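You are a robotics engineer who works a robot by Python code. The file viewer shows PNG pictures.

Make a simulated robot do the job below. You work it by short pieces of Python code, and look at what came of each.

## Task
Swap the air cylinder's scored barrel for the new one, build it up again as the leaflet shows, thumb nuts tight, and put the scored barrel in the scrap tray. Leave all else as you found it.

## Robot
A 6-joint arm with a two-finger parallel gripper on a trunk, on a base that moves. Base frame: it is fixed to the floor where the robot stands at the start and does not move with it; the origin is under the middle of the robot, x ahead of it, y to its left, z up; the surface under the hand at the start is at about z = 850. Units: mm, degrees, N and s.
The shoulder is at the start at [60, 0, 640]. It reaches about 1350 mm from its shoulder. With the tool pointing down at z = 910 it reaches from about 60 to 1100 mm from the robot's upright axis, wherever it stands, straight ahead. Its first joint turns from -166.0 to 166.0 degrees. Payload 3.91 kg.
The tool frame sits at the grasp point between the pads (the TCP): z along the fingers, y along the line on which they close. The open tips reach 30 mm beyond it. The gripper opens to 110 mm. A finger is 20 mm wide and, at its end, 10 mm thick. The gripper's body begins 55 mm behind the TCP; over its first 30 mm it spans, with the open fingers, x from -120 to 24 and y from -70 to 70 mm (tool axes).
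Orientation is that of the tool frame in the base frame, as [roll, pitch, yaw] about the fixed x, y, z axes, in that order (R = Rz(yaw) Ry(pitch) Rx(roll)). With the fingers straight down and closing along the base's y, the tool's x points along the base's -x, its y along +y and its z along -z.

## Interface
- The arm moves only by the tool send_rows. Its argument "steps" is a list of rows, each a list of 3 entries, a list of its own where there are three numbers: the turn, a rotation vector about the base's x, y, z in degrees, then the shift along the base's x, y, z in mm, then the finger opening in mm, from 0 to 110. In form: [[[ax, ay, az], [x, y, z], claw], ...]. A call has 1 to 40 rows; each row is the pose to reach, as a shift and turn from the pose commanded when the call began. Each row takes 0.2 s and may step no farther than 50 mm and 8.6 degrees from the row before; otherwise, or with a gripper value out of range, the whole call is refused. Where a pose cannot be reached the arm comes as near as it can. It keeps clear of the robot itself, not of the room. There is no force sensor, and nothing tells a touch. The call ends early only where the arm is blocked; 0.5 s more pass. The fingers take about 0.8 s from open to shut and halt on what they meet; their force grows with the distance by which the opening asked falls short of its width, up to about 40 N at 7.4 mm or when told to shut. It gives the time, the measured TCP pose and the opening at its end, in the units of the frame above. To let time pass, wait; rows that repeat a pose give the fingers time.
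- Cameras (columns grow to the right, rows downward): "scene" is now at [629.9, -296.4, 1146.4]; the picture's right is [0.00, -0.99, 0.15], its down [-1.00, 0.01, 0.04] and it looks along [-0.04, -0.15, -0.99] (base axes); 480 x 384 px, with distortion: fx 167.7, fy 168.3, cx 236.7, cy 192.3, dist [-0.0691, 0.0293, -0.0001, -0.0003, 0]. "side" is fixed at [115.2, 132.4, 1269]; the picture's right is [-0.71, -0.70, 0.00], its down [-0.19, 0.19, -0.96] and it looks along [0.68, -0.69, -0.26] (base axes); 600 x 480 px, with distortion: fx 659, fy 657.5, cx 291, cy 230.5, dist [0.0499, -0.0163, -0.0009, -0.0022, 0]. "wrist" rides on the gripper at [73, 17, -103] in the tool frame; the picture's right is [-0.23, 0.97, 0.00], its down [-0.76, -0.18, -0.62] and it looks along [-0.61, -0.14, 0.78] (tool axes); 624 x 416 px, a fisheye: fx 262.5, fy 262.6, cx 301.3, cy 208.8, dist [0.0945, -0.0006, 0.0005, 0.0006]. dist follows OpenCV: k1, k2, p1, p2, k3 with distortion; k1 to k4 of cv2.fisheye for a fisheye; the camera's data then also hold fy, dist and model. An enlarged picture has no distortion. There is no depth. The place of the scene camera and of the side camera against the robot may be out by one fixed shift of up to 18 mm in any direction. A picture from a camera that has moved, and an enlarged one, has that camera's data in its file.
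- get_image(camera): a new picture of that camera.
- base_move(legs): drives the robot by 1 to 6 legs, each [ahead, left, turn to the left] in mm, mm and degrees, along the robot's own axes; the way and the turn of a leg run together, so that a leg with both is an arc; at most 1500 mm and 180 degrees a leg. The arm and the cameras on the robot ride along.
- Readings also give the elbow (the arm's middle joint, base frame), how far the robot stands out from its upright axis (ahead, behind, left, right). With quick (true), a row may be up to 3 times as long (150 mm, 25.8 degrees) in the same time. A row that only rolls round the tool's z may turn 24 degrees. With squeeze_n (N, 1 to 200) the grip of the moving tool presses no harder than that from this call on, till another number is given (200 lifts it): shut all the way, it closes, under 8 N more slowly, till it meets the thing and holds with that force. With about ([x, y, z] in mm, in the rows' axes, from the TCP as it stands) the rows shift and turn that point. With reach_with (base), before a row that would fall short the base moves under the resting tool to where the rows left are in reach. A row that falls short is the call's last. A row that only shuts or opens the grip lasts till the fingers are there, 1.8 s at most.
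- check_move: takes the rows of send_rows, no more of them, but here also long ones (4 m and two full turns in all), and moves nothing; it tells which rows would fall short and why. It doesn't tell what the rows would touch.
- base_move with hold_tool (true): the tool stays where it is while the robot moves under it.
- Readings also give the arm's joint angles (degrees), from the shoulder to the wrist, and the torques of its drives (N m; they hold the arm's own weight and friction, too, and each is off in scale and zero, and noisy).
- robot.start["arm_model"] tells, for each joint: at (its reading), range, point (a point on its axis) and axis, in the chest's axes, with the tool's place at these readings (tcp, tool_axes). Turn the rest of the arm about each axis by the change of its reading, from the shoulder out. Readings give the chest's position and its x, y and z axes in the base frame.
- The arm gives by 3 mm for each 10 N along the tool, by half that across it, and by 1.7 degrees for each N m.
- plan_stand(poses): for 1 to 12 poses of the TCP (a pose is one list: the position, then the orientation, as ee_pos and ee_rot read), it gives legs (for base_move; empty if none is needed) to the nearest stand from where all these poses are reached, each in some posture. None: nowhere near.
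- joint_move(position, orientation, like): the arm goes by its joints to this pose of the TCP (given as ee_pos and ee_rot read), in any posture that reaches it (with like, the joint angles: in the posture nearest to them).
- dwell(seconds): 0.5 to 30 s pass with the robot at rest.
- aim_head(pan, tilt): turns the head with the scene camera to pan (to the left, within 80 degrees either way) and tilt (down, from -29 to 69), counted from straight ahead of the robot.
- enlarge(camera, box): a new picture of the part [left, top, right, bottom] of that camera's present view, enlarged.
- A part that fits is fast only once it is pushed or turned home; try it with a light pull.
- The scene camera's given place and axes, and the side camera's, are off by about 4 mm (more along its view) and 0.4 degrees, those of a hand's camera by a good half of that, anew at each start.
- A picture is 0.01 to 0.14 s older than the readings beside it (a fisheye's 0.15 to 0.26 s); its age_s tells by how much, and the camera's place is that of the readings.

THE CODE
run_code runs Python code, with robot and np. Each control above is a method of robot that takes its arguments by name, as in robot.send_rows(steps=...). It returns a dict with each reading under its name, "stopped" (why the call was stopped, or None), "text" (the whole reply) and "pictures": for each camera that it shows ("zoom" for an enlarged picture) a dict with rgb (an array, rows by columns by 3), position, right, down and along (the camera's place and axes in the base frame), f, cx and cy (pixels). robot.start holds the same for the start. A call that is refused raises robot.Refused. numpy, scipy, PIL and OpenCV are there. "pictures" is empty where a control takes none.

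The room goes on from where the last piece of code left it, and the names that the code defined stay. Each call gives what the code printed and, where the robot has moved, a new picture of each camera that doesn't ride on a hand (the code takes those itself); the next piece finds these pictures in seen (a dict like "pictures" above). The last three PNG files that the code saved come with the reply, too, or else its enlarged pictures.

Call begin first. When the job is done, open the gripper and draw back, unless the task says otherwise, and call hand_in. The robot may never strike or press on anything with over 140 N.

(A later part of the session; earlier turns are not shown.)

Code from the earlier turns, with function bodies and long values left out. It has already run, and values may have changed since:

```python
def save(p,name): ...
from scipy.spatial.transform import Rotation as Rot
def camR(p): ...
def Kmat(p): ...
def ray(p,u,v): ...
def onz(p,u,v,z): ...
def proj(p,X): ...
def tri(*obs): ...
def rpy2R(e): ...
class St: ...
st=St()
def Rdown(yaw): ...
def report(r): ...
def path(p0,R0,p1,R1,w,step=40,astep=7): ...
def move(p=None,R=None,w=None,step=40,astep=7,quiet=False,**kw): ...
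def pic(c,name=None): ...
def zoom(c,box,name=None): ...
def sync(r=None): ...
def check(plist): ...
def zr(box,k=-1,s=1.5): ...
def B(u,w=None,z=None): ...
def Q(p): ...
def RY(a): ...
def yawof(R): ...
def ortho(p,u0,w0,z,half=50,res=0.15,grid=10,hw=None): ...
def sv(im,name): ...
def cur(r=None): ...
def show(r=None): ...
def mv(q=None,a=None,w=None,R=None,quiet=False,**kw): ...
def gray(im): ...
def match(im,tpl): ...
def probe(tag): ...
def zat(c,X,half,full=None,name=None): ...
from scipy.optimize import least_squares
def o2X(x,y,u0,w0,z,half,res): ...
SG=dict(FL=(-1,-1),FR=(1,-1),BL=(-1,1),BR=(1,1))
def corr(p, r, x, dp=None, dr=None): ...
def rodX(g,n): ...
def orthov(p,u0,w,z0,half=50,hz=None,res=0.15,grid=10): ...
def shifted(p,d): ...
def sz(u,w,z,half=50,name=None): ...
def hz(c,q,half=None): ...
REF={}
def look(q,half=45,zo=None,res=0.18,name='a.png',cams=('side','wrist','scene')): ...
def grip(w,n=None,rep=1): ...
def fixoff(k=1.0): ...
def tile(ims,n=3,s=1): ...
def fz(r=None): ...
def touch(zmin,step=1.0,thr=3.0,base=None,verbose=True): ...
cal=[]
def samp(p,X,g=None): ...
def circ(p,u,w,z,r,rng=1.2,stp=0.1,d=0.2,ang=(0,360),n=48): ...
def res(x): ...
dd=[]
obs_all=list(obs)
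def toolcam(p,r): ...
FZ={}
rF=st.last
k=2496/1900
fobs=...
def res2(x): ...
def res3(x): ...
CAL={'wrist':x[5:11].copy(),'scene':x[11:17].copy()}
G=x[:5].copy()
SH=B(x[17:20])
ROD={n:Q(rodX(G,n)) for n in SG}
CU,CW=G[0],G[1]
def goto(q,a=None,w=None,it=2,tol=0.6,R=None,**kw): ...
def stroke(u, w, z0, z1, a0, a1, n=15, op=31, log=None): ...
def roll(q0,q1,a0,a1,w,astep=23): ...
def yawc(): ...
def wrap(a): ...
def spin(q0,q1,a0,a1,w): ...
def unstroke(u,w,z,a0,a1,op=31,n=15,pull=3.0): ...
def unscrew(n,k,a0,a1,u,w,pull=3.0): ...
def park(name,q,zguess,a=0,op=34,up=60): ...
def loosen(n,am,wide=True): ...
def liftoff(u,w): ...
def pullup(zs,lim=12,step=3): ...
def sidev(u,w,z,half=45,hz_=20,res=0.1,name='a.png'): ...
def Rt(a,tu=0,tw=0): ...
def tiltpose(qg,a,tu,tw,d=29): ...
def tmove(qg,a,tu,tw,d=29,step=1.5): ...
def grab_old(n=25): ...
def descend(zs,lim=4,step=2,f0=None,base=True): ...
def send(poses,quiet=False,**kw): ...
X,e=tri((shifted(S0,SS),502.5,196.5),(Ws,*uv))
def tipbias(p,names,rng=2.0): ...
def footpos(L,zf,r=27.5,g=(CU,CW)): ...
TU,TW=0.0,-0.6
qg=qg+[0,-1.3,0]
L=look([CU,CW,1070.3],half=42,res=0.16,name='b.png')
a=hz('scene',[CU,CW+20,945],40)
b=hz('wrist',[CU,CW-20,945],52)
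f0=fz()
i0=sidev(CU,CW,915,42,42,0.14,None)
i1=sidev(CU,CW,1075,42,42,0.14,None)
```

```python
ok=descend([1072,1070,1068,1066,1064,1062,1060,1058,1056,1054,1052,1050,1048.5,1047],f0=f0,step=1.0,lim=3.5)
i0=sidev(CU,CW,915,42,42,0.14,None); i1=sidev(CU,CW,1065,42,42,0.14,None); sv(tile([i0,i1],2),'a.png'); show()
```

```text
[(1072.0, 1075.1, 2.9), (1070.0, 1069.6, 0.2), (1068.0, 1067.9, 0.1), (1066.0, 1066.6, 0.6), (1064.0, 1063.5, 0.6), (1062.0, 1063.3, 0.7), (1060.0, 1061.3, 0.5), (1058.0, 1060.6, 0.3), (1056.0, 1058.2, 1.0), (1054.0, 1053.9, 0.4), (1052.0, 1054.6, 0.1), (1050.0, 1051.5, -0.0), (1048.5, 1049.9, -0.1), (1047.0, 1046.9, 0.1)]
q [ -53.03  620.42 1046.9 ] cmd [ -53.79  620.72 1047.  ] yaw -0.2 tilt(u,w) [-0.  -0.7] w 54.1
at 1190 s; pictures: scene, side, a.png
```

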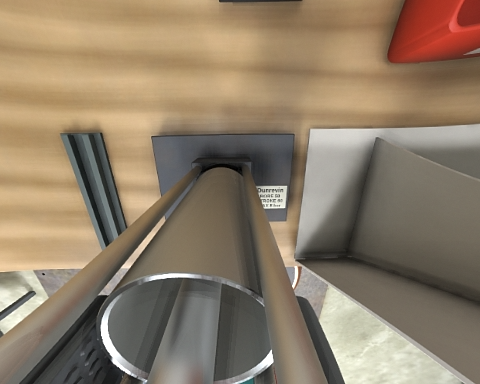

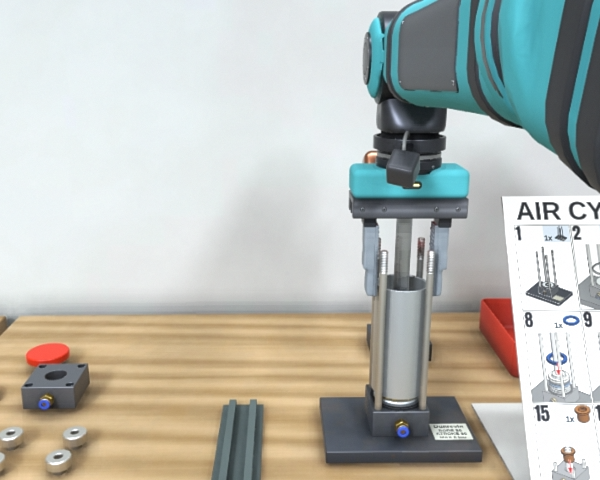

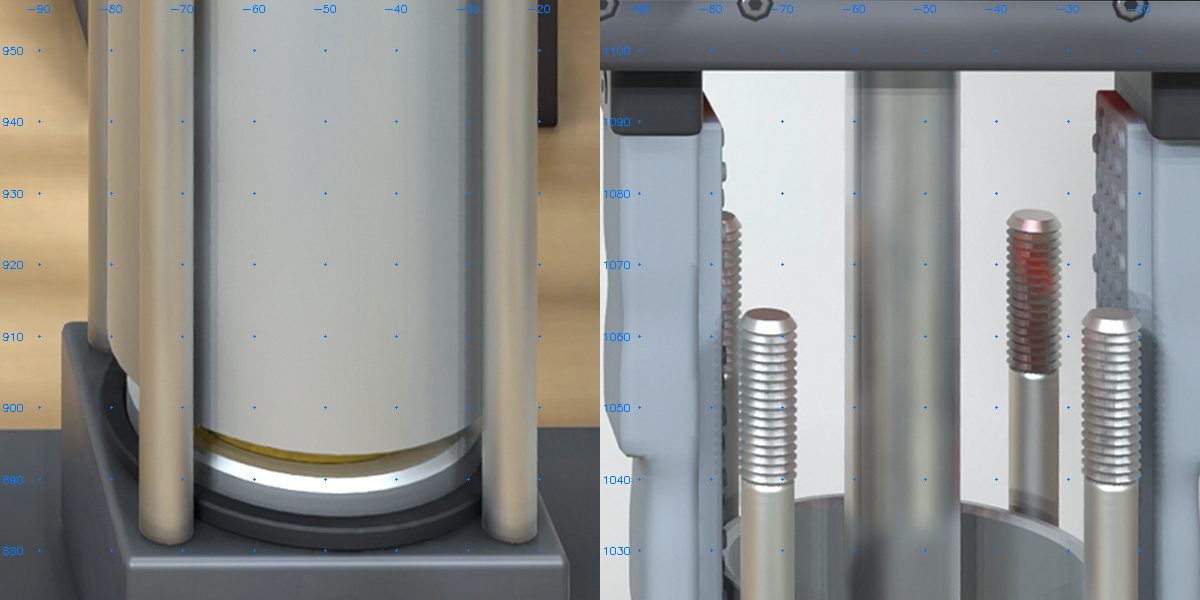

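```python
grip(0,1,3); grip(58,None,2); grip(66,20,1); mv(Q(st.p)+[0,0,14],step=4)
b=sz(-54,623,900,60); t=sz(CU,CW,1020,55)
sv(tile([orthov(x_,CU,CW,895,half=42,hz=22,res=0.1) for x_ in (REF['bot'],b)]+[orthov(x_,CU,CW,1018,half=42,hz=22,res=0.1) for x_ in (REF['old'],t)],2),'a.png')
```

```text
q [ -53.03  620.13 1047.2 ] cmd [ -53.79  620.72 1047.  ] yaw -0.0 tilt(u,w) [ 0.  -0.4] w 54.5
q [ -53.32  619.28 1048.4 ] cmd [ -53.79  620.72 1047.  ] yaw -0.0 tilt(u,w) [ 0.  -0.4] w 60.5
q [ -54.24  619.35 1046.9 ] cmd [ -53.79  620.72 1047.  ] yaw -0.0 tilt(u,w) [ 0.1 -0.5] w 65.4
q [ -53.88  621.12 1062.9 ] cmd [ -53.79  620.72 1061.  ] yaw -0.0 tilt(u,w) [ 0.1 -0.5] w 65.4
at 1194 s; pictures: scene, side, a.png
```

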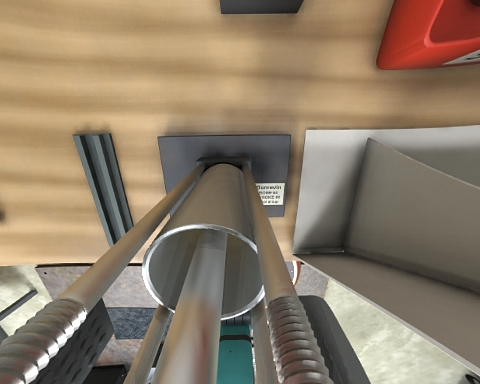

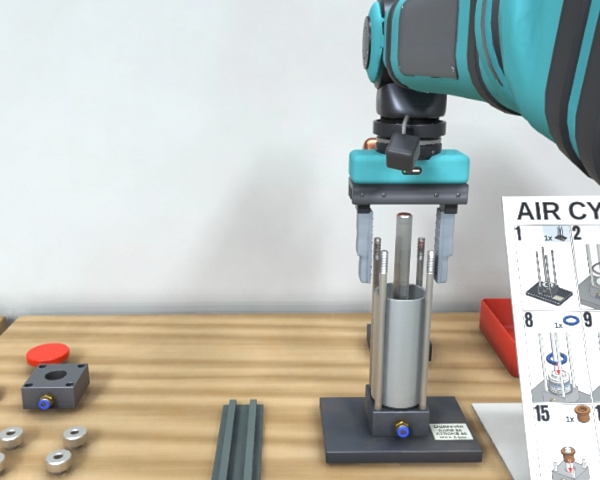

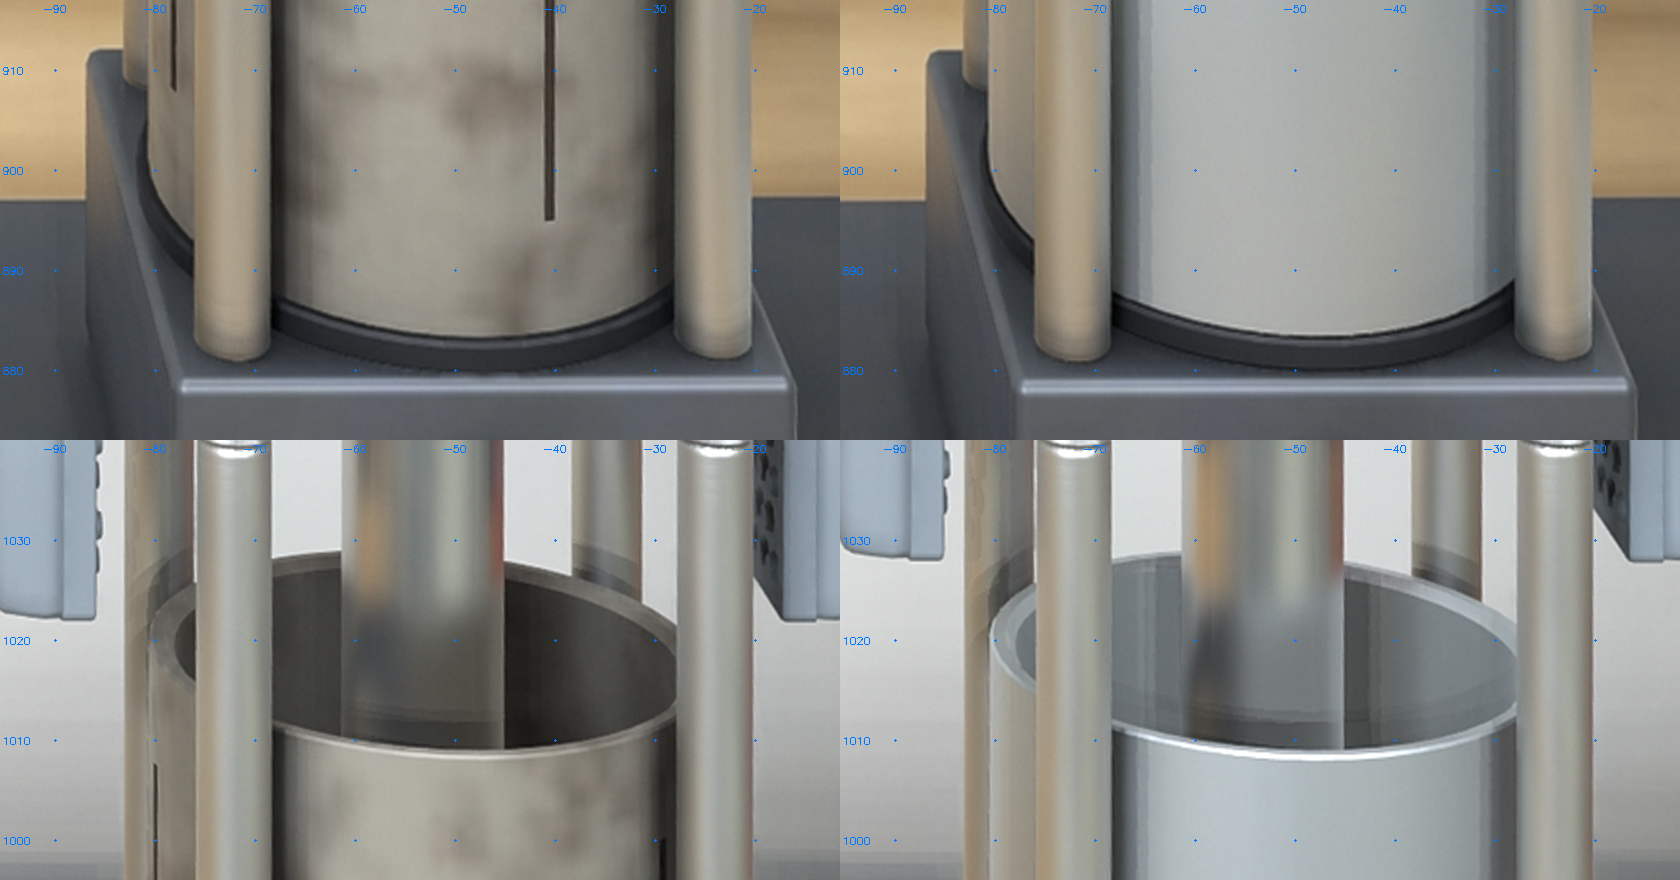

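```python
mv([CU,CW-1,1150],0,70,quiet=True); mv([-548,701,1100],0,70,quiet=True); goto([-548,701,915],0,70,it=3,step=30)
L=look([-548,702,858.5],half=38,res=0.13,cams=('wrist','scene'))
for c in ('wrist','scene'):
    for r_ in (28,28.5,29): print(c,r_,circ(L[c],-548,702,858.5,r_,3,0.15))
```

```text
q [-549.07  702.09  914.7 ] cmd [-548.  701.  915.] yaw -0.1 tilt(u,w) [0.1 0.1] w 69.5
wrist 28 (array([-549.8 ,  700.35,  858.5 ]), 3.7437076568603516)
wrist 28.5 (array([-549.5 ,  701.55,  858.5 ]), 5.202378749847412)
wrist 29 (array([-549.35,  701.85,  858.5 ]), 5.834554195404053)
scene 28 (array([-547.4,  702.3,  858.5]), 4.436048984527588)
scene 28.5 (array([-547.85,  701.7 ,  858.5 ]), 6.884331226348877)
scene 29 (array([-547.7 ,  701.85,  858.5 ]), 7.256128787994385)
at 1202 s; pictures: scene, side, a.png
```

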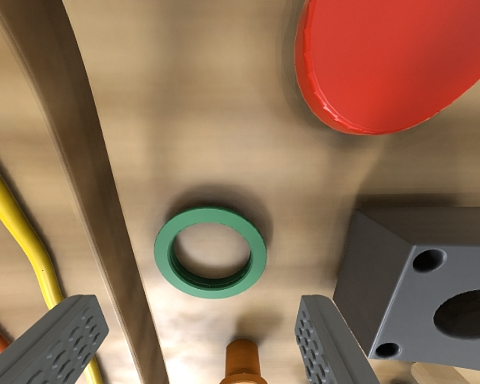

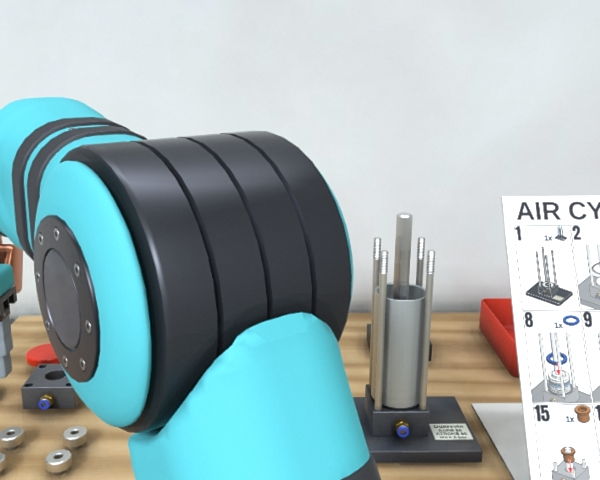

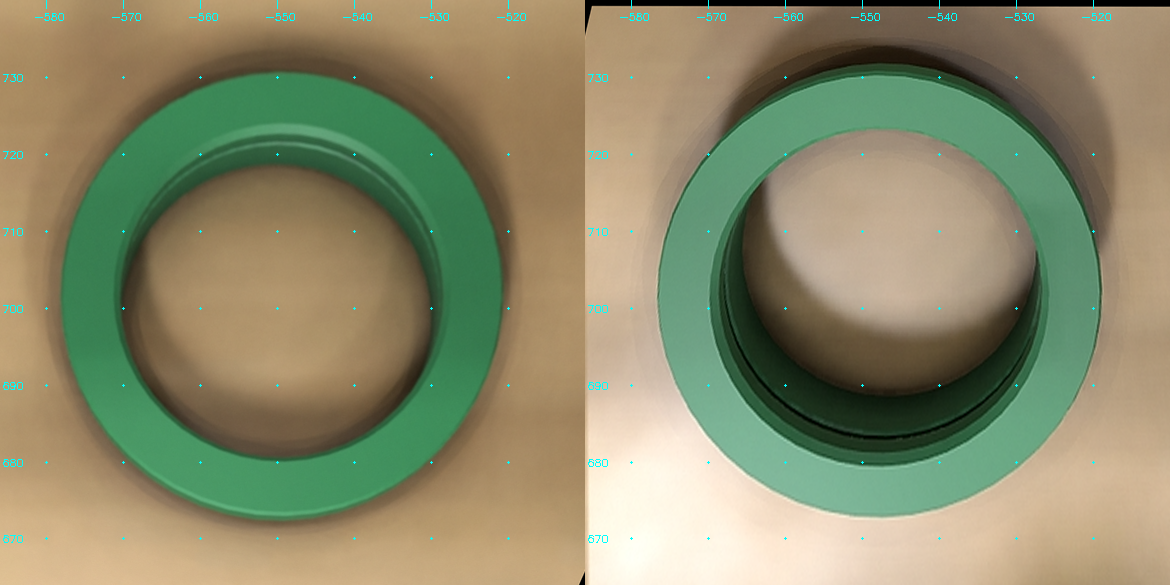

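```python
goto([-548.6,700.8,884.3],0,68,it=3,step=8); grip(0,25)
mv([-548.6,700.8,900],step=4,quiet=True); mv([-548.6,700.8,1150],step=30,quiet=True); goto([CU-0.3,CW-1,1150],0,it=2,step=30)
i1=sidev(CU,CW,1112,42,25,0.14,None)
goto([CU-0.3,CW-1,1110],0,it=3,step=8)
L=look([CU,CW,1070.3],half=42,res=0.15,name='b.png'); sv(i1,'a.png')
```

```text
q [-548.79  701.8   884.3 ] cmd [-548.6  700.8  884.3] yaw -0.1 tilt(u,w) [0.2 0.1] w 67.4
q [-548.93  699.4   884.5 ] cmd [-548.6  700.8  884.3] yaw -0.1 tilt(u,w) [ 0.2 -0. ] w 56.4
q [ -53.74  622.25 1151.2 ] cmd [ -53.79  622.57 1150.  ] yaw -0.2 tilt(u,w) [ 0.1 -0. ] w 56.4
q [ -53.95  623.46 1110.  ] cmd [ -53.79  622.57 1110.  ] yaw -0.2 tilt(u,w) [ 0.1 -0. ] w 56.4
at 1217 s; pictures: scene, side, b.png, a.png
```

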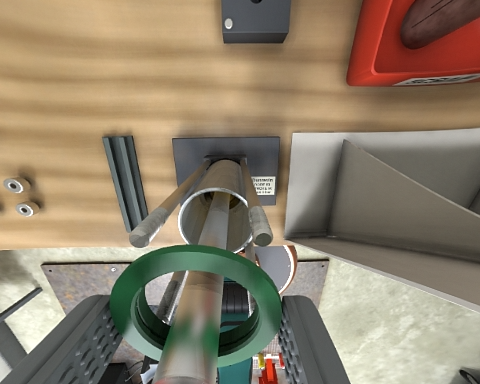

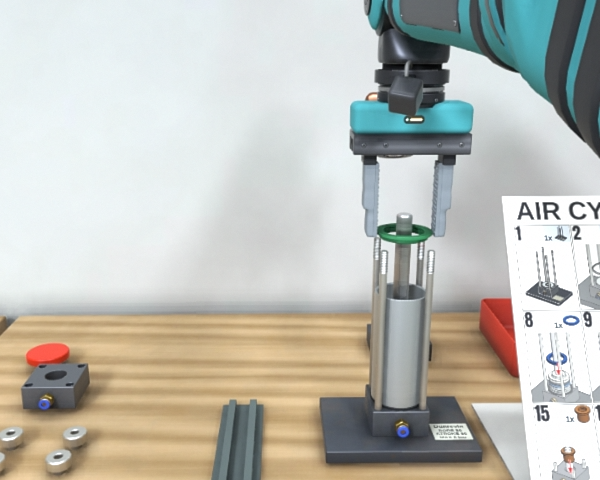

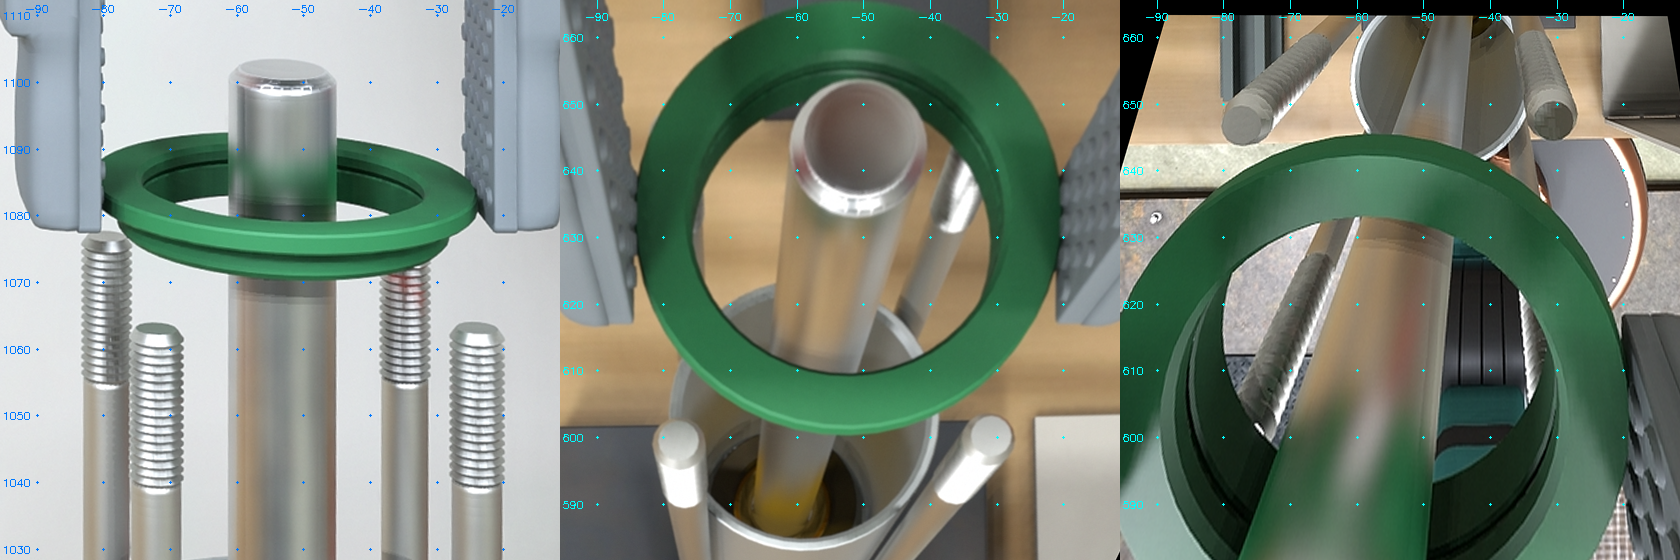

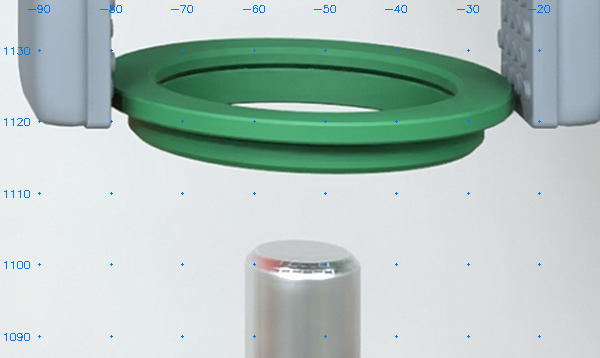

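```python
mv([CU-0.5,CW-1.5,1100],0,step=3)
L=look([CU,CW,1070.3],half=42,res=0.15,name='b.png')
def ringpos(L,zt,ro,hgt=2.5):
    o=[]
    for c,names,ang in (('wrist',('FL','FR'),(200,340)),('scene',('BL','BR'),(20,160))):
        b=tipbias(L[c],names); m=b.mean(0); cc,s_=circ(L[c],CU+m[0],CW+m[1],zt-hgt,ro,3.0,0.1,ang=ang)
        o.append(cc[:2]-m-[CU,CW]); print(c,'bias',b.ravel(),'off',o[-1],round(s_,1))
    return np.mean(o,0)
print(ringpos(L,1075.3,28.6,3.0))
```

```text
q [ -53.74  622.11 1099.2 ] cmd [ -53.99  622.07 1100.  ] yaw -0.2 tilt(u,w) [ 0.1 -0. ] w 56.4
wrist bias [-1.8 -2.  -2.  -2. ] off [-2.1  2.9] 7.4
scene bias [ 0.  -0.1  0.4  0.1] off [-1.4  2.2] 9.2
[-1.75  2.55]
at 1218 s; pictures: scene, side, b.png
```

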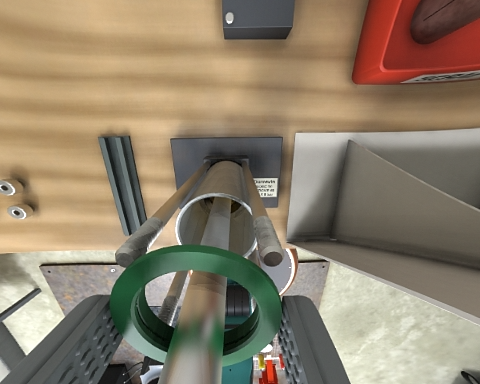

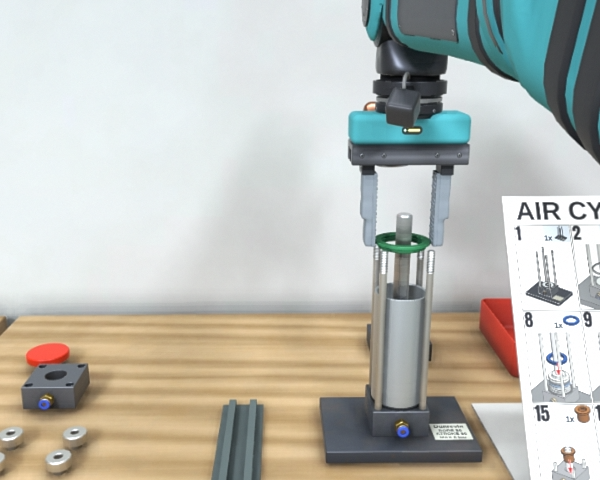

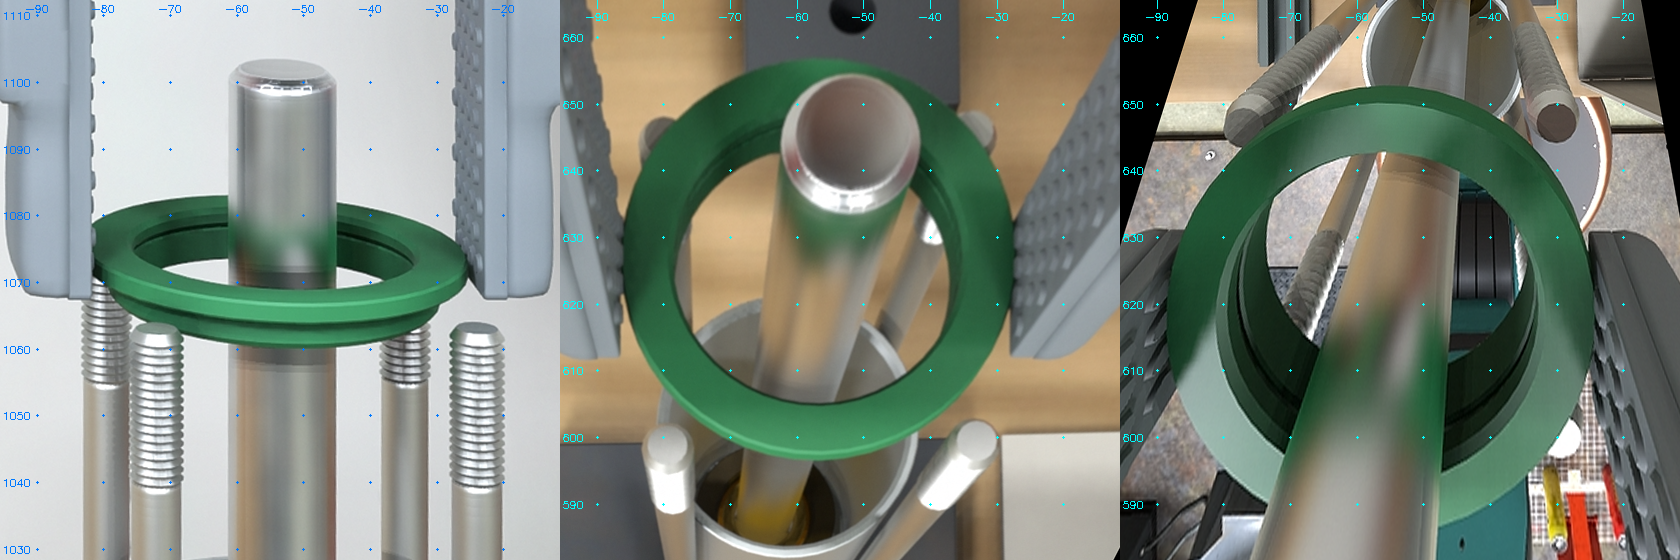

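```python
_look=look
def look(*a,**k):
    st.last=robot.dwell(seconds=0.5); return _look(*a,**k)
for it in range(4):
    if it==0: e=np.array([-1.2,2.2])
    mv(Q(st.p)-[e[0],e[1],0],quiet=True)
    L=look([CU,CW,1070.3],half=42,res=0.15,name='b.png'); e=ringpos(L,1075.3,28.6,3.0); print(e)
    if np.linalg.norm(e)<0.5: break
    e=e*0.8
show()
```

```text
wrist bias [0.9 1.1 1.5 1.2] off [ 0.1 -1.1] 7.2
scene bias [-0.2 -0.3  0.6 -0.1] off [0.7 0.1] 10.5
[ 0.4 -0.5]
wrist bias [0.9 1.1 1.5 1.3] off [ 0.1 -1.1] 7.5
scene bias [-0.2 -0.3  0.6 -0.1] off [0.7 0.1] 10.5
[ 0.4 -0.5]
wrist bias [-0.7 -0.7 -0.4 -0.5] off [-0.9 -0.6] 7.7
scene bias [-0.2 -0.3  0.5 -0.1] off [-0.4  0.8] 10.6
[-0.65  0.1 ]
wrist bias [-0.7 -0.7 -0.4 -0.5] off [-0.9 -0.6] 7.5
scene bias [-0.2 -0.3  0.5 -0.1] off [-0.4  0.8] 10.6
[-0.65  0.1 ]
q [ -54.09  620.77 1098.8 ] cmd [ -52.91  620.59 1100.  ] yaw -0.2 tilt(u,w) [ 0.1 -0. ] w 56.4
at 1222 s; pictures: scene, side, b.png
```

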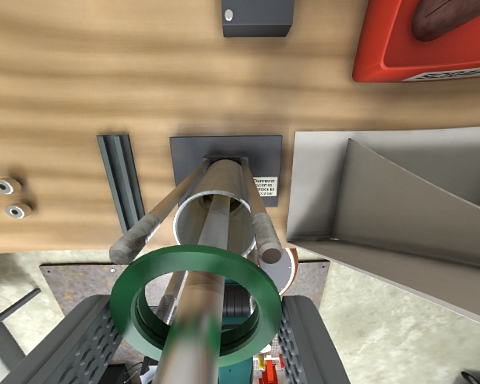

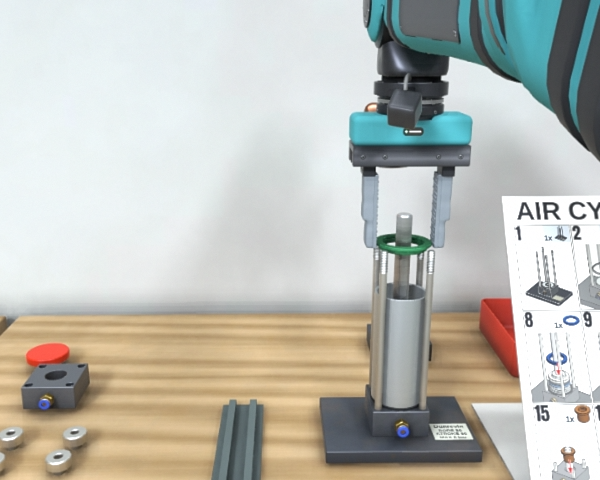

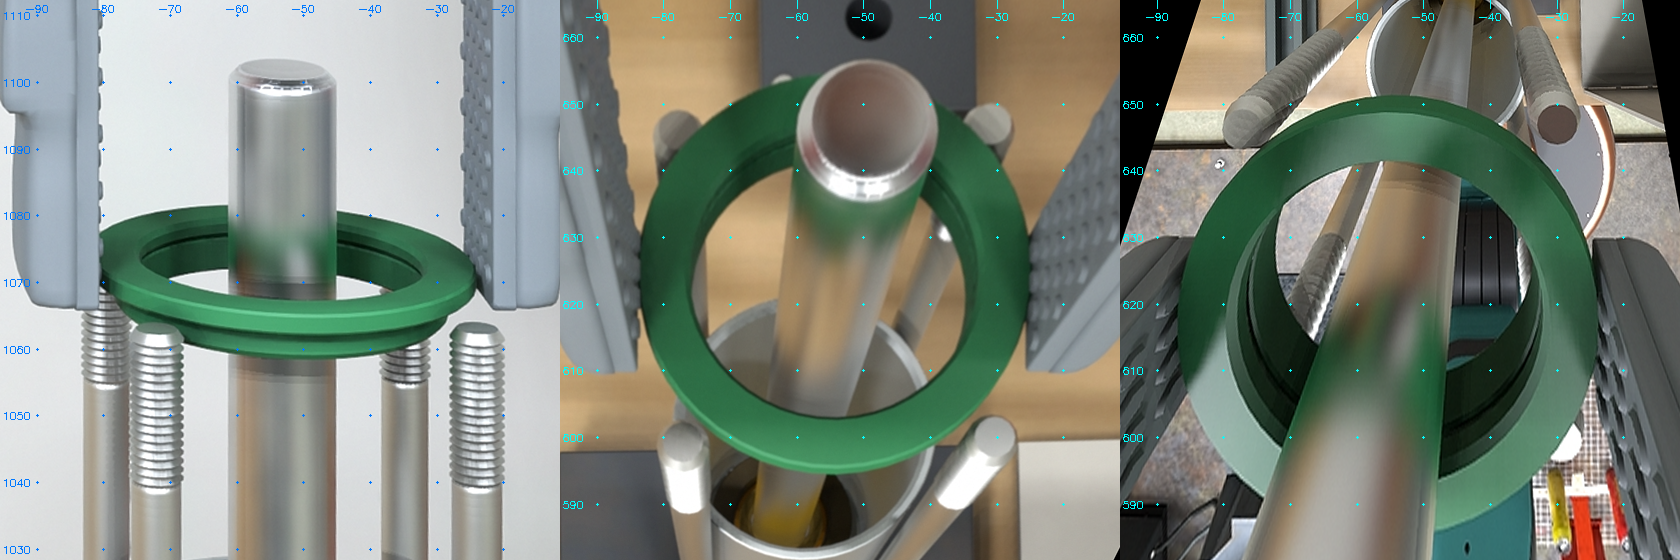

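```python
offs=[];rots=[]
for d in cal:
    tp,tR=cur(d['r']); z=d['scene']['raw']; offs.append(tR.inv().apply(np.array(z['position'])-tp)); rots.append((tR.inv()*Rot.from_matrix(camR(z))).as_quat())
offs=np.array(offs); print(offs.mean(0),offs.std(0)); OFFS=offs.mean(0); RC=Rot.from_quat(rots).mean()
def tpose():
    p=pic('scene'); R=Rot.from_matrix(camR(p))*RC.inv(); return np.array(p['position'])-R.apply(OFFS),R
def tq():
    p,R=tpose(); return Q(p)
print(tq(),Q(cur()[0]))
TGT=tq()[:2]+[0.4,0]
def track(zs,tgt,lim=3,step=1.5,gain=0.6,f0=None,dead=0.3):
    f0=fz() if f0 is None else f0; log=[]; q=Q(st.p)
    for z in zs:
        q[2]=z; mv(q,step=step,quiet=True); t=tq(); d=float(np.mean(fz()-f0)); e=tgt-t[:2]
        log.append((round(float(z),1),round(float(t[2]),1),round(d,1),round(float(-e[0]),1),round(float(-e[1]),1)))
        if d>lim: print('BLOCKED',log); return False
        q[:2]+=gain*np.where(abs(e)>dead,np.clip(e,-1,1),0)
    print(log); return True
ok=track([1098.5,1097,1095.5,1094,1092,1089,1085],TGT,lim=2.5)
i0=sidev(CU,CW,1058,42,22,0.12)
```

```text
[-71.73  -0.15 -18.62] [0.69 0.56 0.56]
[ -54.31  620.54 1099.36] [ -54.09  620.77 1098.8 ]
BLOCKED [(1098.5, 1096.8, 0.1, 0.6, -0.4), (1097.0, 1096.4, 0.2, 0.6, 0.1), (1095.5, 1096.0, 0.9, 0.1, 0.6), (1094.0, 1094.1, 2.7, 0.2, 0.8)]
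at 1224 s; pictures: scene, side, a.png
```

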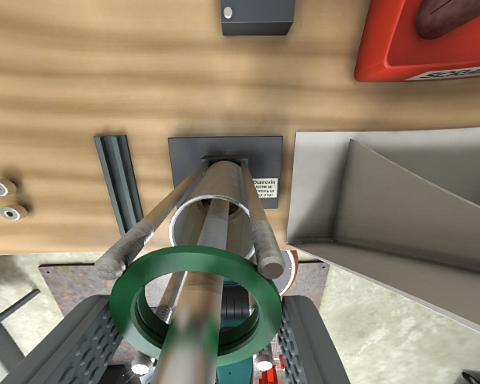

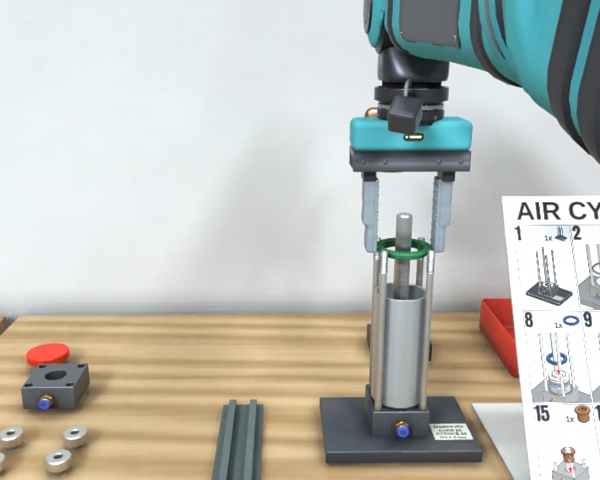

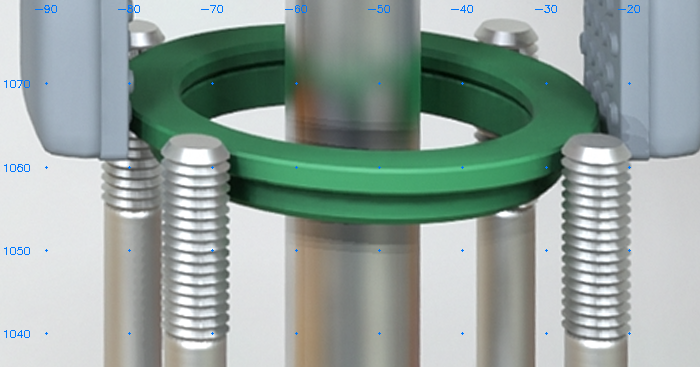

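```python
mv(Q(st.p)+[0,-0.7,0.5],quiet=True)
f0=None
ok=track([1093,1091,1088,1085,1081,1077,1073,1069],TGT+[-0.1,-0.1],lim=2.8)
i0=sidev(CU,CW,1040,42,22,0.12)
```

```text
[(1093.0, 1093.3, -1.5, 0.2, 0.6), (1091.0, 1090.7, -1.0, 0.8, -0.2), (1088.0, 1088.1, -0.7, 0.4, -0.6), (1085.0, 1086.7, 0.7, -0.2, 0.1), (1081.0, 1081.7, -0.3, -0.2, -0.1), (1077.0, 1077.3, -0.0, -0.1, -0.9), (1073.0, 1072.6, -1.0, 0.4, 0.1), (1069.0, 1067.8, -1.4, -0.8, 0.0)]
at 1231 s; pictures: scene, side, a.png
```

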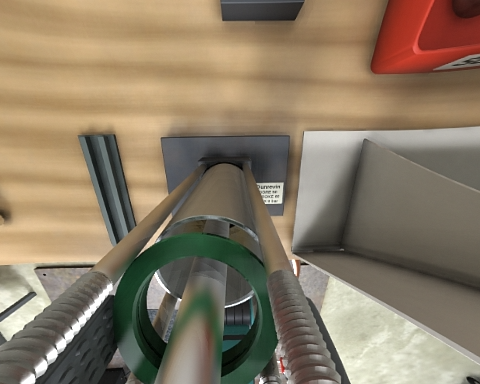

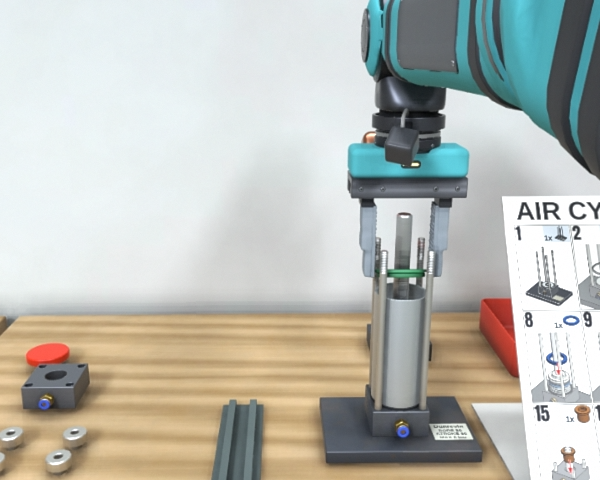

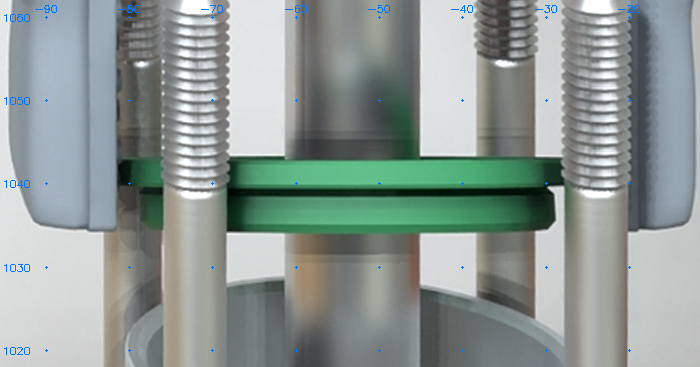

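```python
ims=[]
f0=fz()
for zs in ([1064,1061,1058],[1056,1054,1052.5],[1051.5,1050.5,1049.5,1048.7]):
    ok=track(zs,TGT,lim=4,f0=f0,step=1.0); ims.append(sidev(CU,CW,1022,42,22,0.14,None))
    if not ok: break
sv(tile(ims,3),'a.png')
```

```text
[(1064.0, 1063.9, 0.7, -0.5, -0.3), (1061.0, 1060.4, 0.1, -0.4, -1.0), (1058.0, 1058.4, 1.1, 0.5, 0.1)]
[(1056.0, 1056.5, 0.0, 0.4, 0.8), (1054.0, 1053.8, 0.9, -0.6, 0.0), (1052.5, 1051.8, 1.2, -0.4, -0.1)]
BLOCKED [(1051.5, 1050.9, 1.9, -0.3, -0.0), (1050.5, 1050.0, 2.0, -0.3, -0.5), (1049.5, 1049.9, 3.3, -0.2, -0.5), (1048.7, 1049.5, 5.2, -0.5, -0.1)]
at 1240 s; pictures: scene, side, a.png
```

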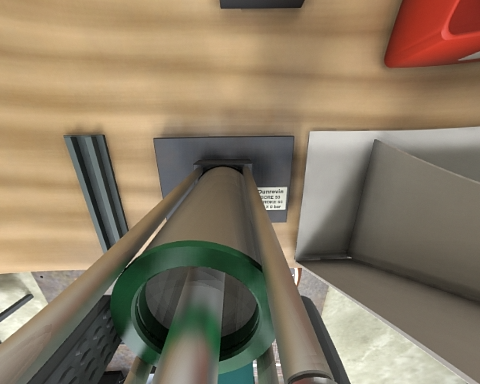

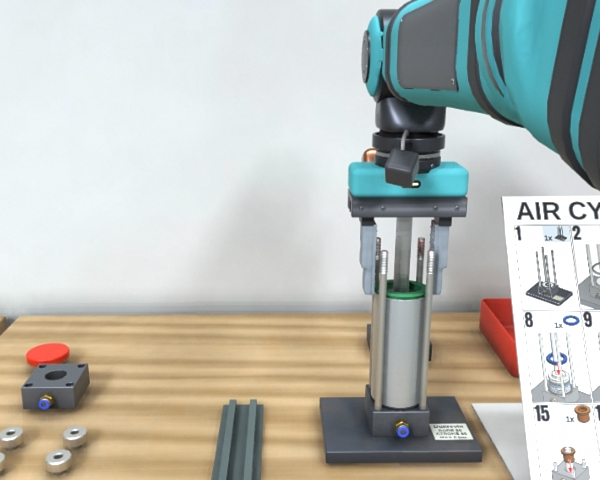

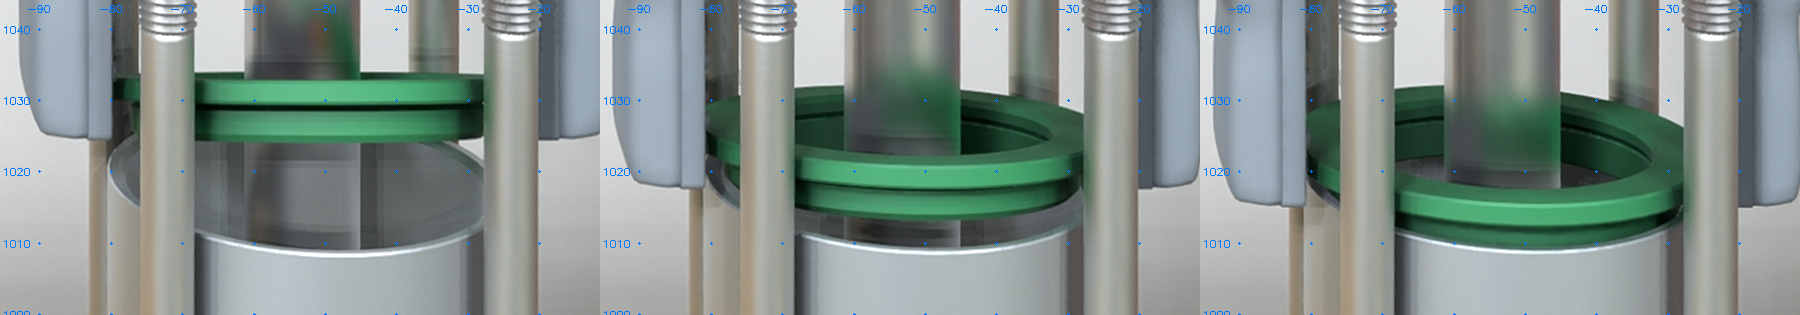

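```python
mv(Q(st.p)+[0,0,0.8],quiet=True); grip(66,None,2); mv(Q(st.p)+[0,0,11],step=3); st.last=robot.dwell(seconds=0.5)
t=sz(CU,CW,1020,55)
sv(tile([orthov(x_,CU,CW,1020,half=42,hz=20,res=0.1) for x_ in (REF['seal'],t)],2),'a.png')
```

```text
q [ -55.08  622.18 1049.6 ] cmd [ -53.74  621.06 1049.5 ] yaw -0.1 tilt(u,w) [ 0.1 -0. ] w 66.4
q [ -53.74  620.98 1058.9 ] cmd [ -53.74  621.06 1060.5 ] yaw -0.1 tilt(u,w) [ 0.1 -0. ] w 66.4
at 1242 s; pictures: scene, side, a.png
```

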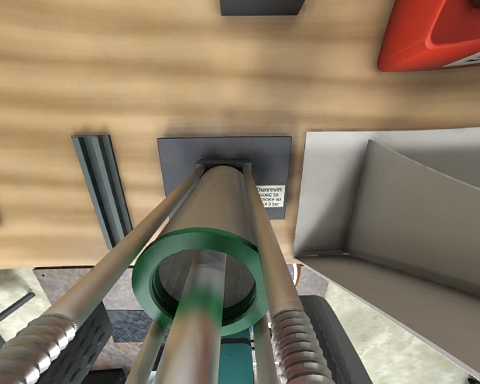

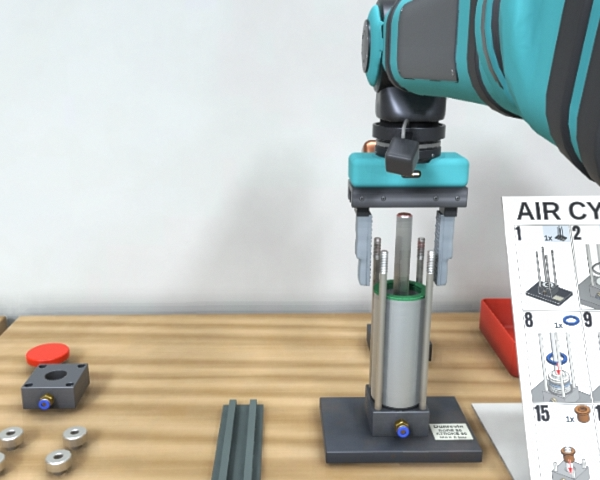

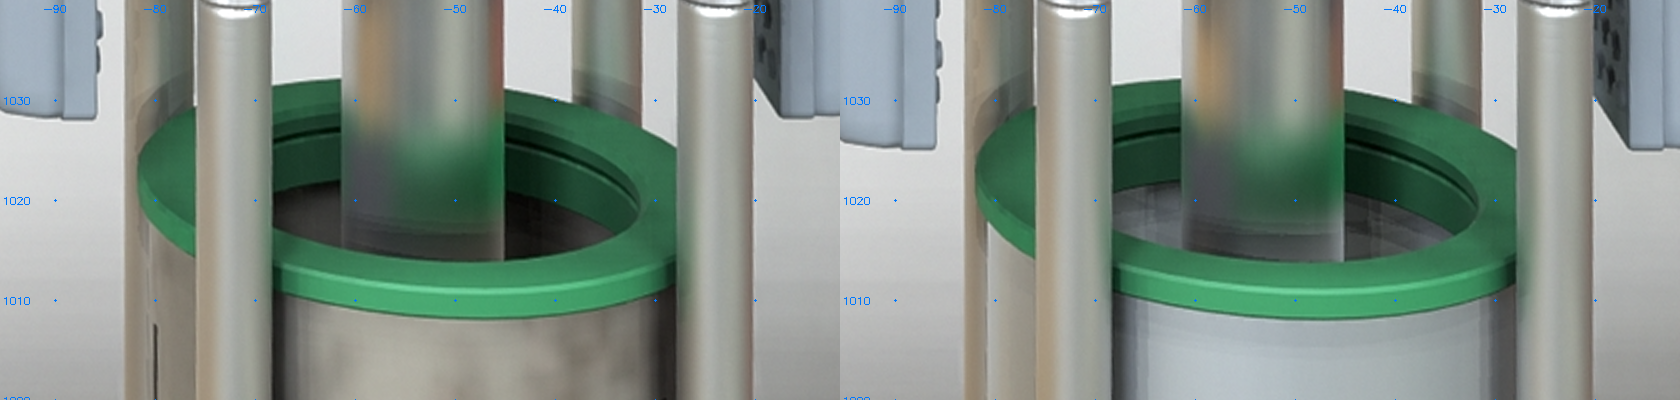

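```python
def goto2(q,a=None,w=None,it=5,tol=0.45,R=None,**kw):
    q=np.array(q,float); mv(q,a,w,R=R,quiet=True,**kw)
    for i in range(it):
        e=tq()-q
        if np.linalg.norm(e)<tol: break
        st.p=st.p+0.6*B(e); mv(q,quiet=True)
    p,R=tpose(); print('true',Q(p),'yaw %.2f'%yawof(R),'tilt',np.degrees(Q(R.as_matrix()[:,2])[:2]),'w',st.last['width'])
def fixrot():
    p,R=tpose(); st.R=Rot.from_rotvec(0.7*(R*st.R.inv()).as_rotvec())*st.R
def tcam(p):  # camera picture in the tool frame
    return toolcam(p,p['r'])
def truecam(p):
    # wrist picture re-posed with the steadier tool pose
    t=tcam(p); tp,tR=tpose(); q=dict(p); q.pop('g',None); q['position']=tp+tR.apply(t['position'])
    for k in ('right','down','along'): q[k]=tR.apply(t[k])
    return q
_hz=hz
def hz(c,q,half=None):
    p=_hz(c,q,half); return truecam(p) if c=='wrist' else p
mv([CU,CW-1,1150],0,76,quiet=True); mv([-448,699.6,1100],0.6,76,quiet=True); goto2([-448,699.6,935],0.6,76,step=30)
L=look([-448,700.6,884],half=42,res=0.14,cams=('wrist','scene'))
def holes(p,u,w,z,r=4.9,rng=2.5,names=SG):
    P={n:circ(p,u+SG[n][0]*23.25,w+SG[n][1]*23.25,z,r,rng,0.1) for n in names}
    X=np.array([P[n][0][:2] for n in names]); M=np.array([SG[n] for n in names])*23.25
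    Xc=X-X.mean(0); Mc=M-M.mean(0); th=np.arctan2((Mc[:,0]*Xc[:,1]-Mc[:,1]*Xc[:,0]).sum(),(Mc*Xc).sum()); sc=np.linalg.norm(Xc)/np.linalg.norm(Mc)
    Rm=np.array([[np.cos(th),-np.sin(th)],[np.sin(th),np.cos(th)]]); c=X.mean(0)-Rm@M.mean(0)
    print('centre',c,'yaw %.2f scale %.3f'%(np.degrees(th),sc),'res',np.abs(Xc-sc*Mc@Rm.T).max().round(2)); return c,np.degrees(th)
for c in ('wrist','scene'): holes(L[c],-448,700.6,884)
```

```text
true [-447.75  699.69  934.85] yaw 0.38 tilt [0.05 0.11] w 76.4
centre [-450.32  699.85] yaw 0.52 scale 1.012 res 0.38
centre [-448.18  699.38] yaw 0.85 scale 1.011 res 0.18
at 1250 s; pictures: scene, side, a.png
```

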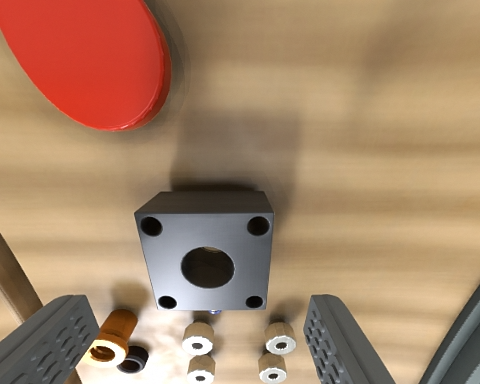

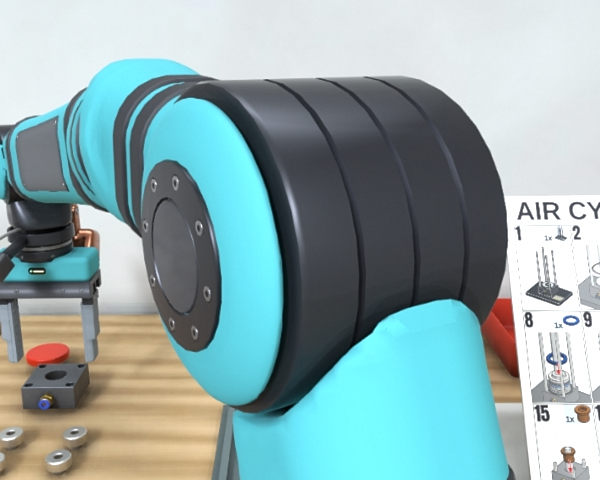

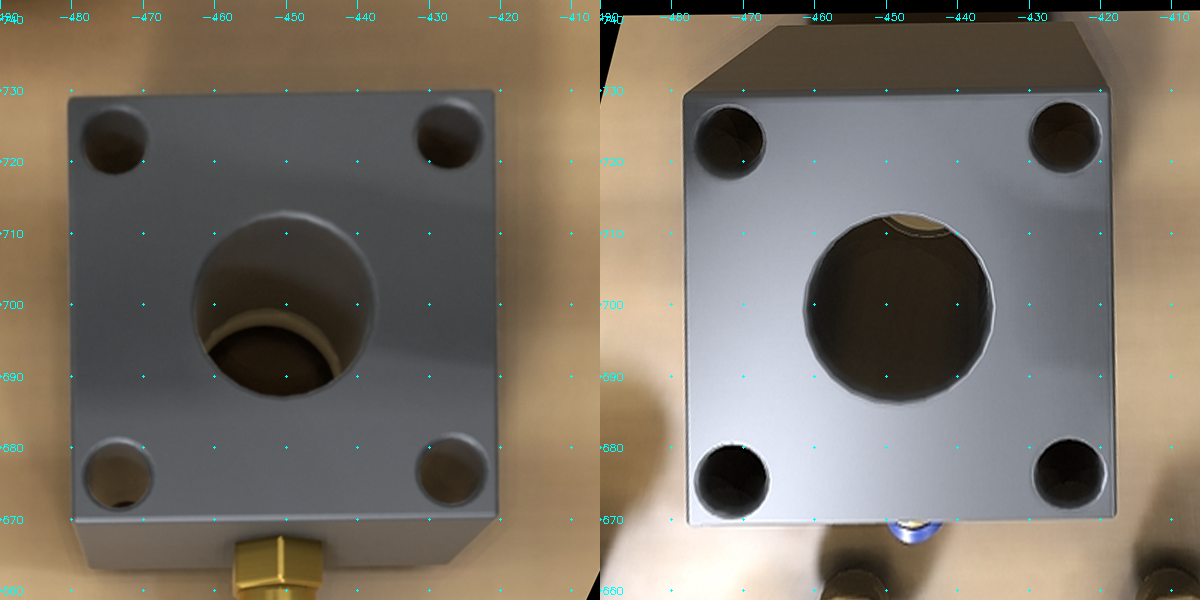

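```python
def fake(z):
    R=Rot.from_matrix(camR(z))*RC.inv(); p=np.array(z['position'])-R.apply(OFFS); return {'ee_pos':p,'ee_rot':R.as_euler('xyz',degrees=True)}
WN=np.mean([toolcam(d['wrist']['raw'],d['r'])['position'] for d in cal],0)
WR=Rot.from_quat([Rot.from_matrix(camR(toolcam(d['wrist']['raw'],d['r']))).as_quat() for d in cal]).mean()
print(WN,np.std([toolcam(d['wrist']['raw'],d['r'])['position'] for d in cal],0))
def repose(z,rt):
    q=dict(z); q.pop('g',None); tp,tR=cur(rt); q['position']=tp+tR.apply(WN); M=(tR*WR).as_matrix()
    q['right'],q['down'],q['along']=M[:,0],M[:,1],M[:,2]; return q
for d in cal: d['t']=fake(d['scene']['raw']); d['wraw']=repose(d['wrist']['raw'],d['t'])
tF=fake(FZ['scene',1]); FZ2={k_:(repose(v,tF) if k_[0]=='wrist' else v) for k_,v in FZ.items()}
obs=[o for o,d_ in zip(obs_all,dd) if np.linalg.norm(d_)<0.65]
def res4(x,wf=0.25):
    g=x[:5]; X={'wrist':x[5:11],'scene':x[11:17]}; sh=B(x[17:20]); o=[]; cache={}
    for c,i,n,uv in obs:
        if (c,i) not in cache: cache[c,i]=corr(cal[i]['wraw'] if c=='wrist' else cal[i][c]['raw'],cal[i]['t'],X[c],sh if c=='scene' else None)
        p=cache[c,i]; P=rodX(g,n)
        o+=list((proj(p,P)-uv)*np.linalg.norm(P-p['position'])/p['f']/0.12)
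    hx,dl,zt,ox,oy=x[20:25]
    for c,sy,sx,uv in fobs:
        p=toolcam(corr(FZ2[c,sy],tF,X[c],sh if c=='scene' else None),tF); P=np.array([sx*hx+ox,sy*(rF['width']/2+dl)+oy,zt])
        o+=list((proj(p,P)-np.array(uv)*k)*np.linalg.norm(P-p['position'])/p['f']/wf)
    o+=list(x[5:8]/2)+list(x[8:11]/0.25)+list(x[11:14]/4)+list(x[14:17]/0.4)+list(x[17:20]/10)+[(g[2]-1070.3)/0.4]
    return np.array(o+[(hx-10)/0.7,(dl-1)/1,(zt-29.7)/0.7,ox/2,oy/2])
x4=np.r_[G,CAL['wrist'],CAL['scene'],Q(SH),10,1,30,0,0]
for it in range(3):
    s4=least_squares(res4,x4,loss='soft_l1',f_scale=1.0); x4=s4.x; rr=res4(x4); ro=rr[:2*len(obs)].reshape(-1,2)*0.12
    print(len(obs),ro.std().round(3),x4[:5],x4[5:11],x4[11:17],x4[17:20],x4[20:],rr[2*len(obs):2*len(obs)+14]*0.25)
    if it<2: obs=[o for o,r_ in zip(obs,ro) if np.linalg.norm(r_)<0.45]
print([sum(o[0]==c for o in obs) for c in ('wrist','scene')])
```

```text
[  73.09   16.82 -103.13] [0.93 1.05 0.76]
66 0.107 [ -53.48  624.23 1070.28    0.79   46.39] [-2.31 -1.27  2.9   0.1   0.09  0.08] [ 3.46 -8.28  1.11  0.38 -0.34 -0.27] [ 4.12 -6.7  -6.1 ] [ 9.58  0.79 29.29 -0.36  0.03] [ 0.01 -0.04  0.01 -0.44 -0.24  0.14  0.12 -0.14 -0.05 -0.13 -0.19 -0.04 -0.01  0.32]
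65 0.095 [ -53.48  624.24 1070.28    0.8    46.4 ] [-2.29 -1.27  2.95  0.1   0.08  0.09] [ 3.45 -8.28  1.12  0.38 -0.34 -0.28] [ 4.12 -6.69 -6.08] [ 9.58  0.79 29.29 -0.35  0.03] [-0.01 -0.03 -0.   -0.42 -0.24  0.14  0.11 -0.14 -0.06 -0.13 -0.19 -0.04 -0.01  0.32]
65 0.095 [ -53.48  624.24 1070.28    0.8    46.4 ] [-2.29 -1.27  2.95  0.1   0.08  0.09] [ 3.45 -8.28  1.12  0.38 -0.34 -0.28] [ 4.12 -6.69 -6.08] [ 9.58  0.79 29.29 -0.35  0.03] [-0.01 -0.03 -0.   -0.42 -0.24  0.14  0.11 -0.14 -0.06 -0.13 -0.19 -0.04 -0.01  0.32]
[32, 33]
at 1250 s; pictures: none, as the robot has not moved
```

```python
CU0,CW0=CU,CW
CAL={'wrist':x4[5:11].copy(),'scene':x4[11:17].copy()}; G=x4[:5].copy(); SH=B(x4[17:20]); FO=-0.35
ROD={n:Q(rodX(G,n)) for n in SG}; CU,CW=G[0],G[1]; print(ROD)
def hz(c,q,half=None):
    half=half or (70 if c=='wrist' else 60)
    sc_=pic('scene'); t=fake(sc_); full=sc_ if c=='scene' else repose(pic(c),t)
    fc=corr(full,t,CAL[c],SH if c=='scene' else None)
    u,v=proj(fc,B(q)); H_,W_=full['rgb'].shape[:2]; hv=half*(0.8 if c!='wrist' else 1)
    u=np.clip(u,half,W_-half); v=np.clip(v,hv,H_-hv)
    z=zoom(c,[round(u-half),round(v-hv),round(u+half),round(v+hv)])
    if c=='wrist': z=repose(z,t)
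    o=corr(z,t,CAL[c],SH if c=='scene' else None); o['raw']=z; o['r']=t; o['cam']=c
    return o
L=look([-448,700.6,884],half=42,res=0.14,cams=('wrist','scene'))
hh=[holes(L[c],-448,700.6,884) for c in ('wrist','scene')]
```

```text
{'FL': array([ -76.36,  600.72, 1070.28]), 'FR': array([ -29.96,  601.36, 1070.28]), 'BL': array([ -77.  ,  647.11, 1070.28]), 'BR': array([ -30.61,  647.76, 1070.28])}
centre [-448.48  700.65] yaw 0.77 scale 1.006 res 0.28
centre [-448.48  700.18] yaw 0.86 scale 0.998 res 0.08
at 1251 s; pictures: scene, side, a.png
```

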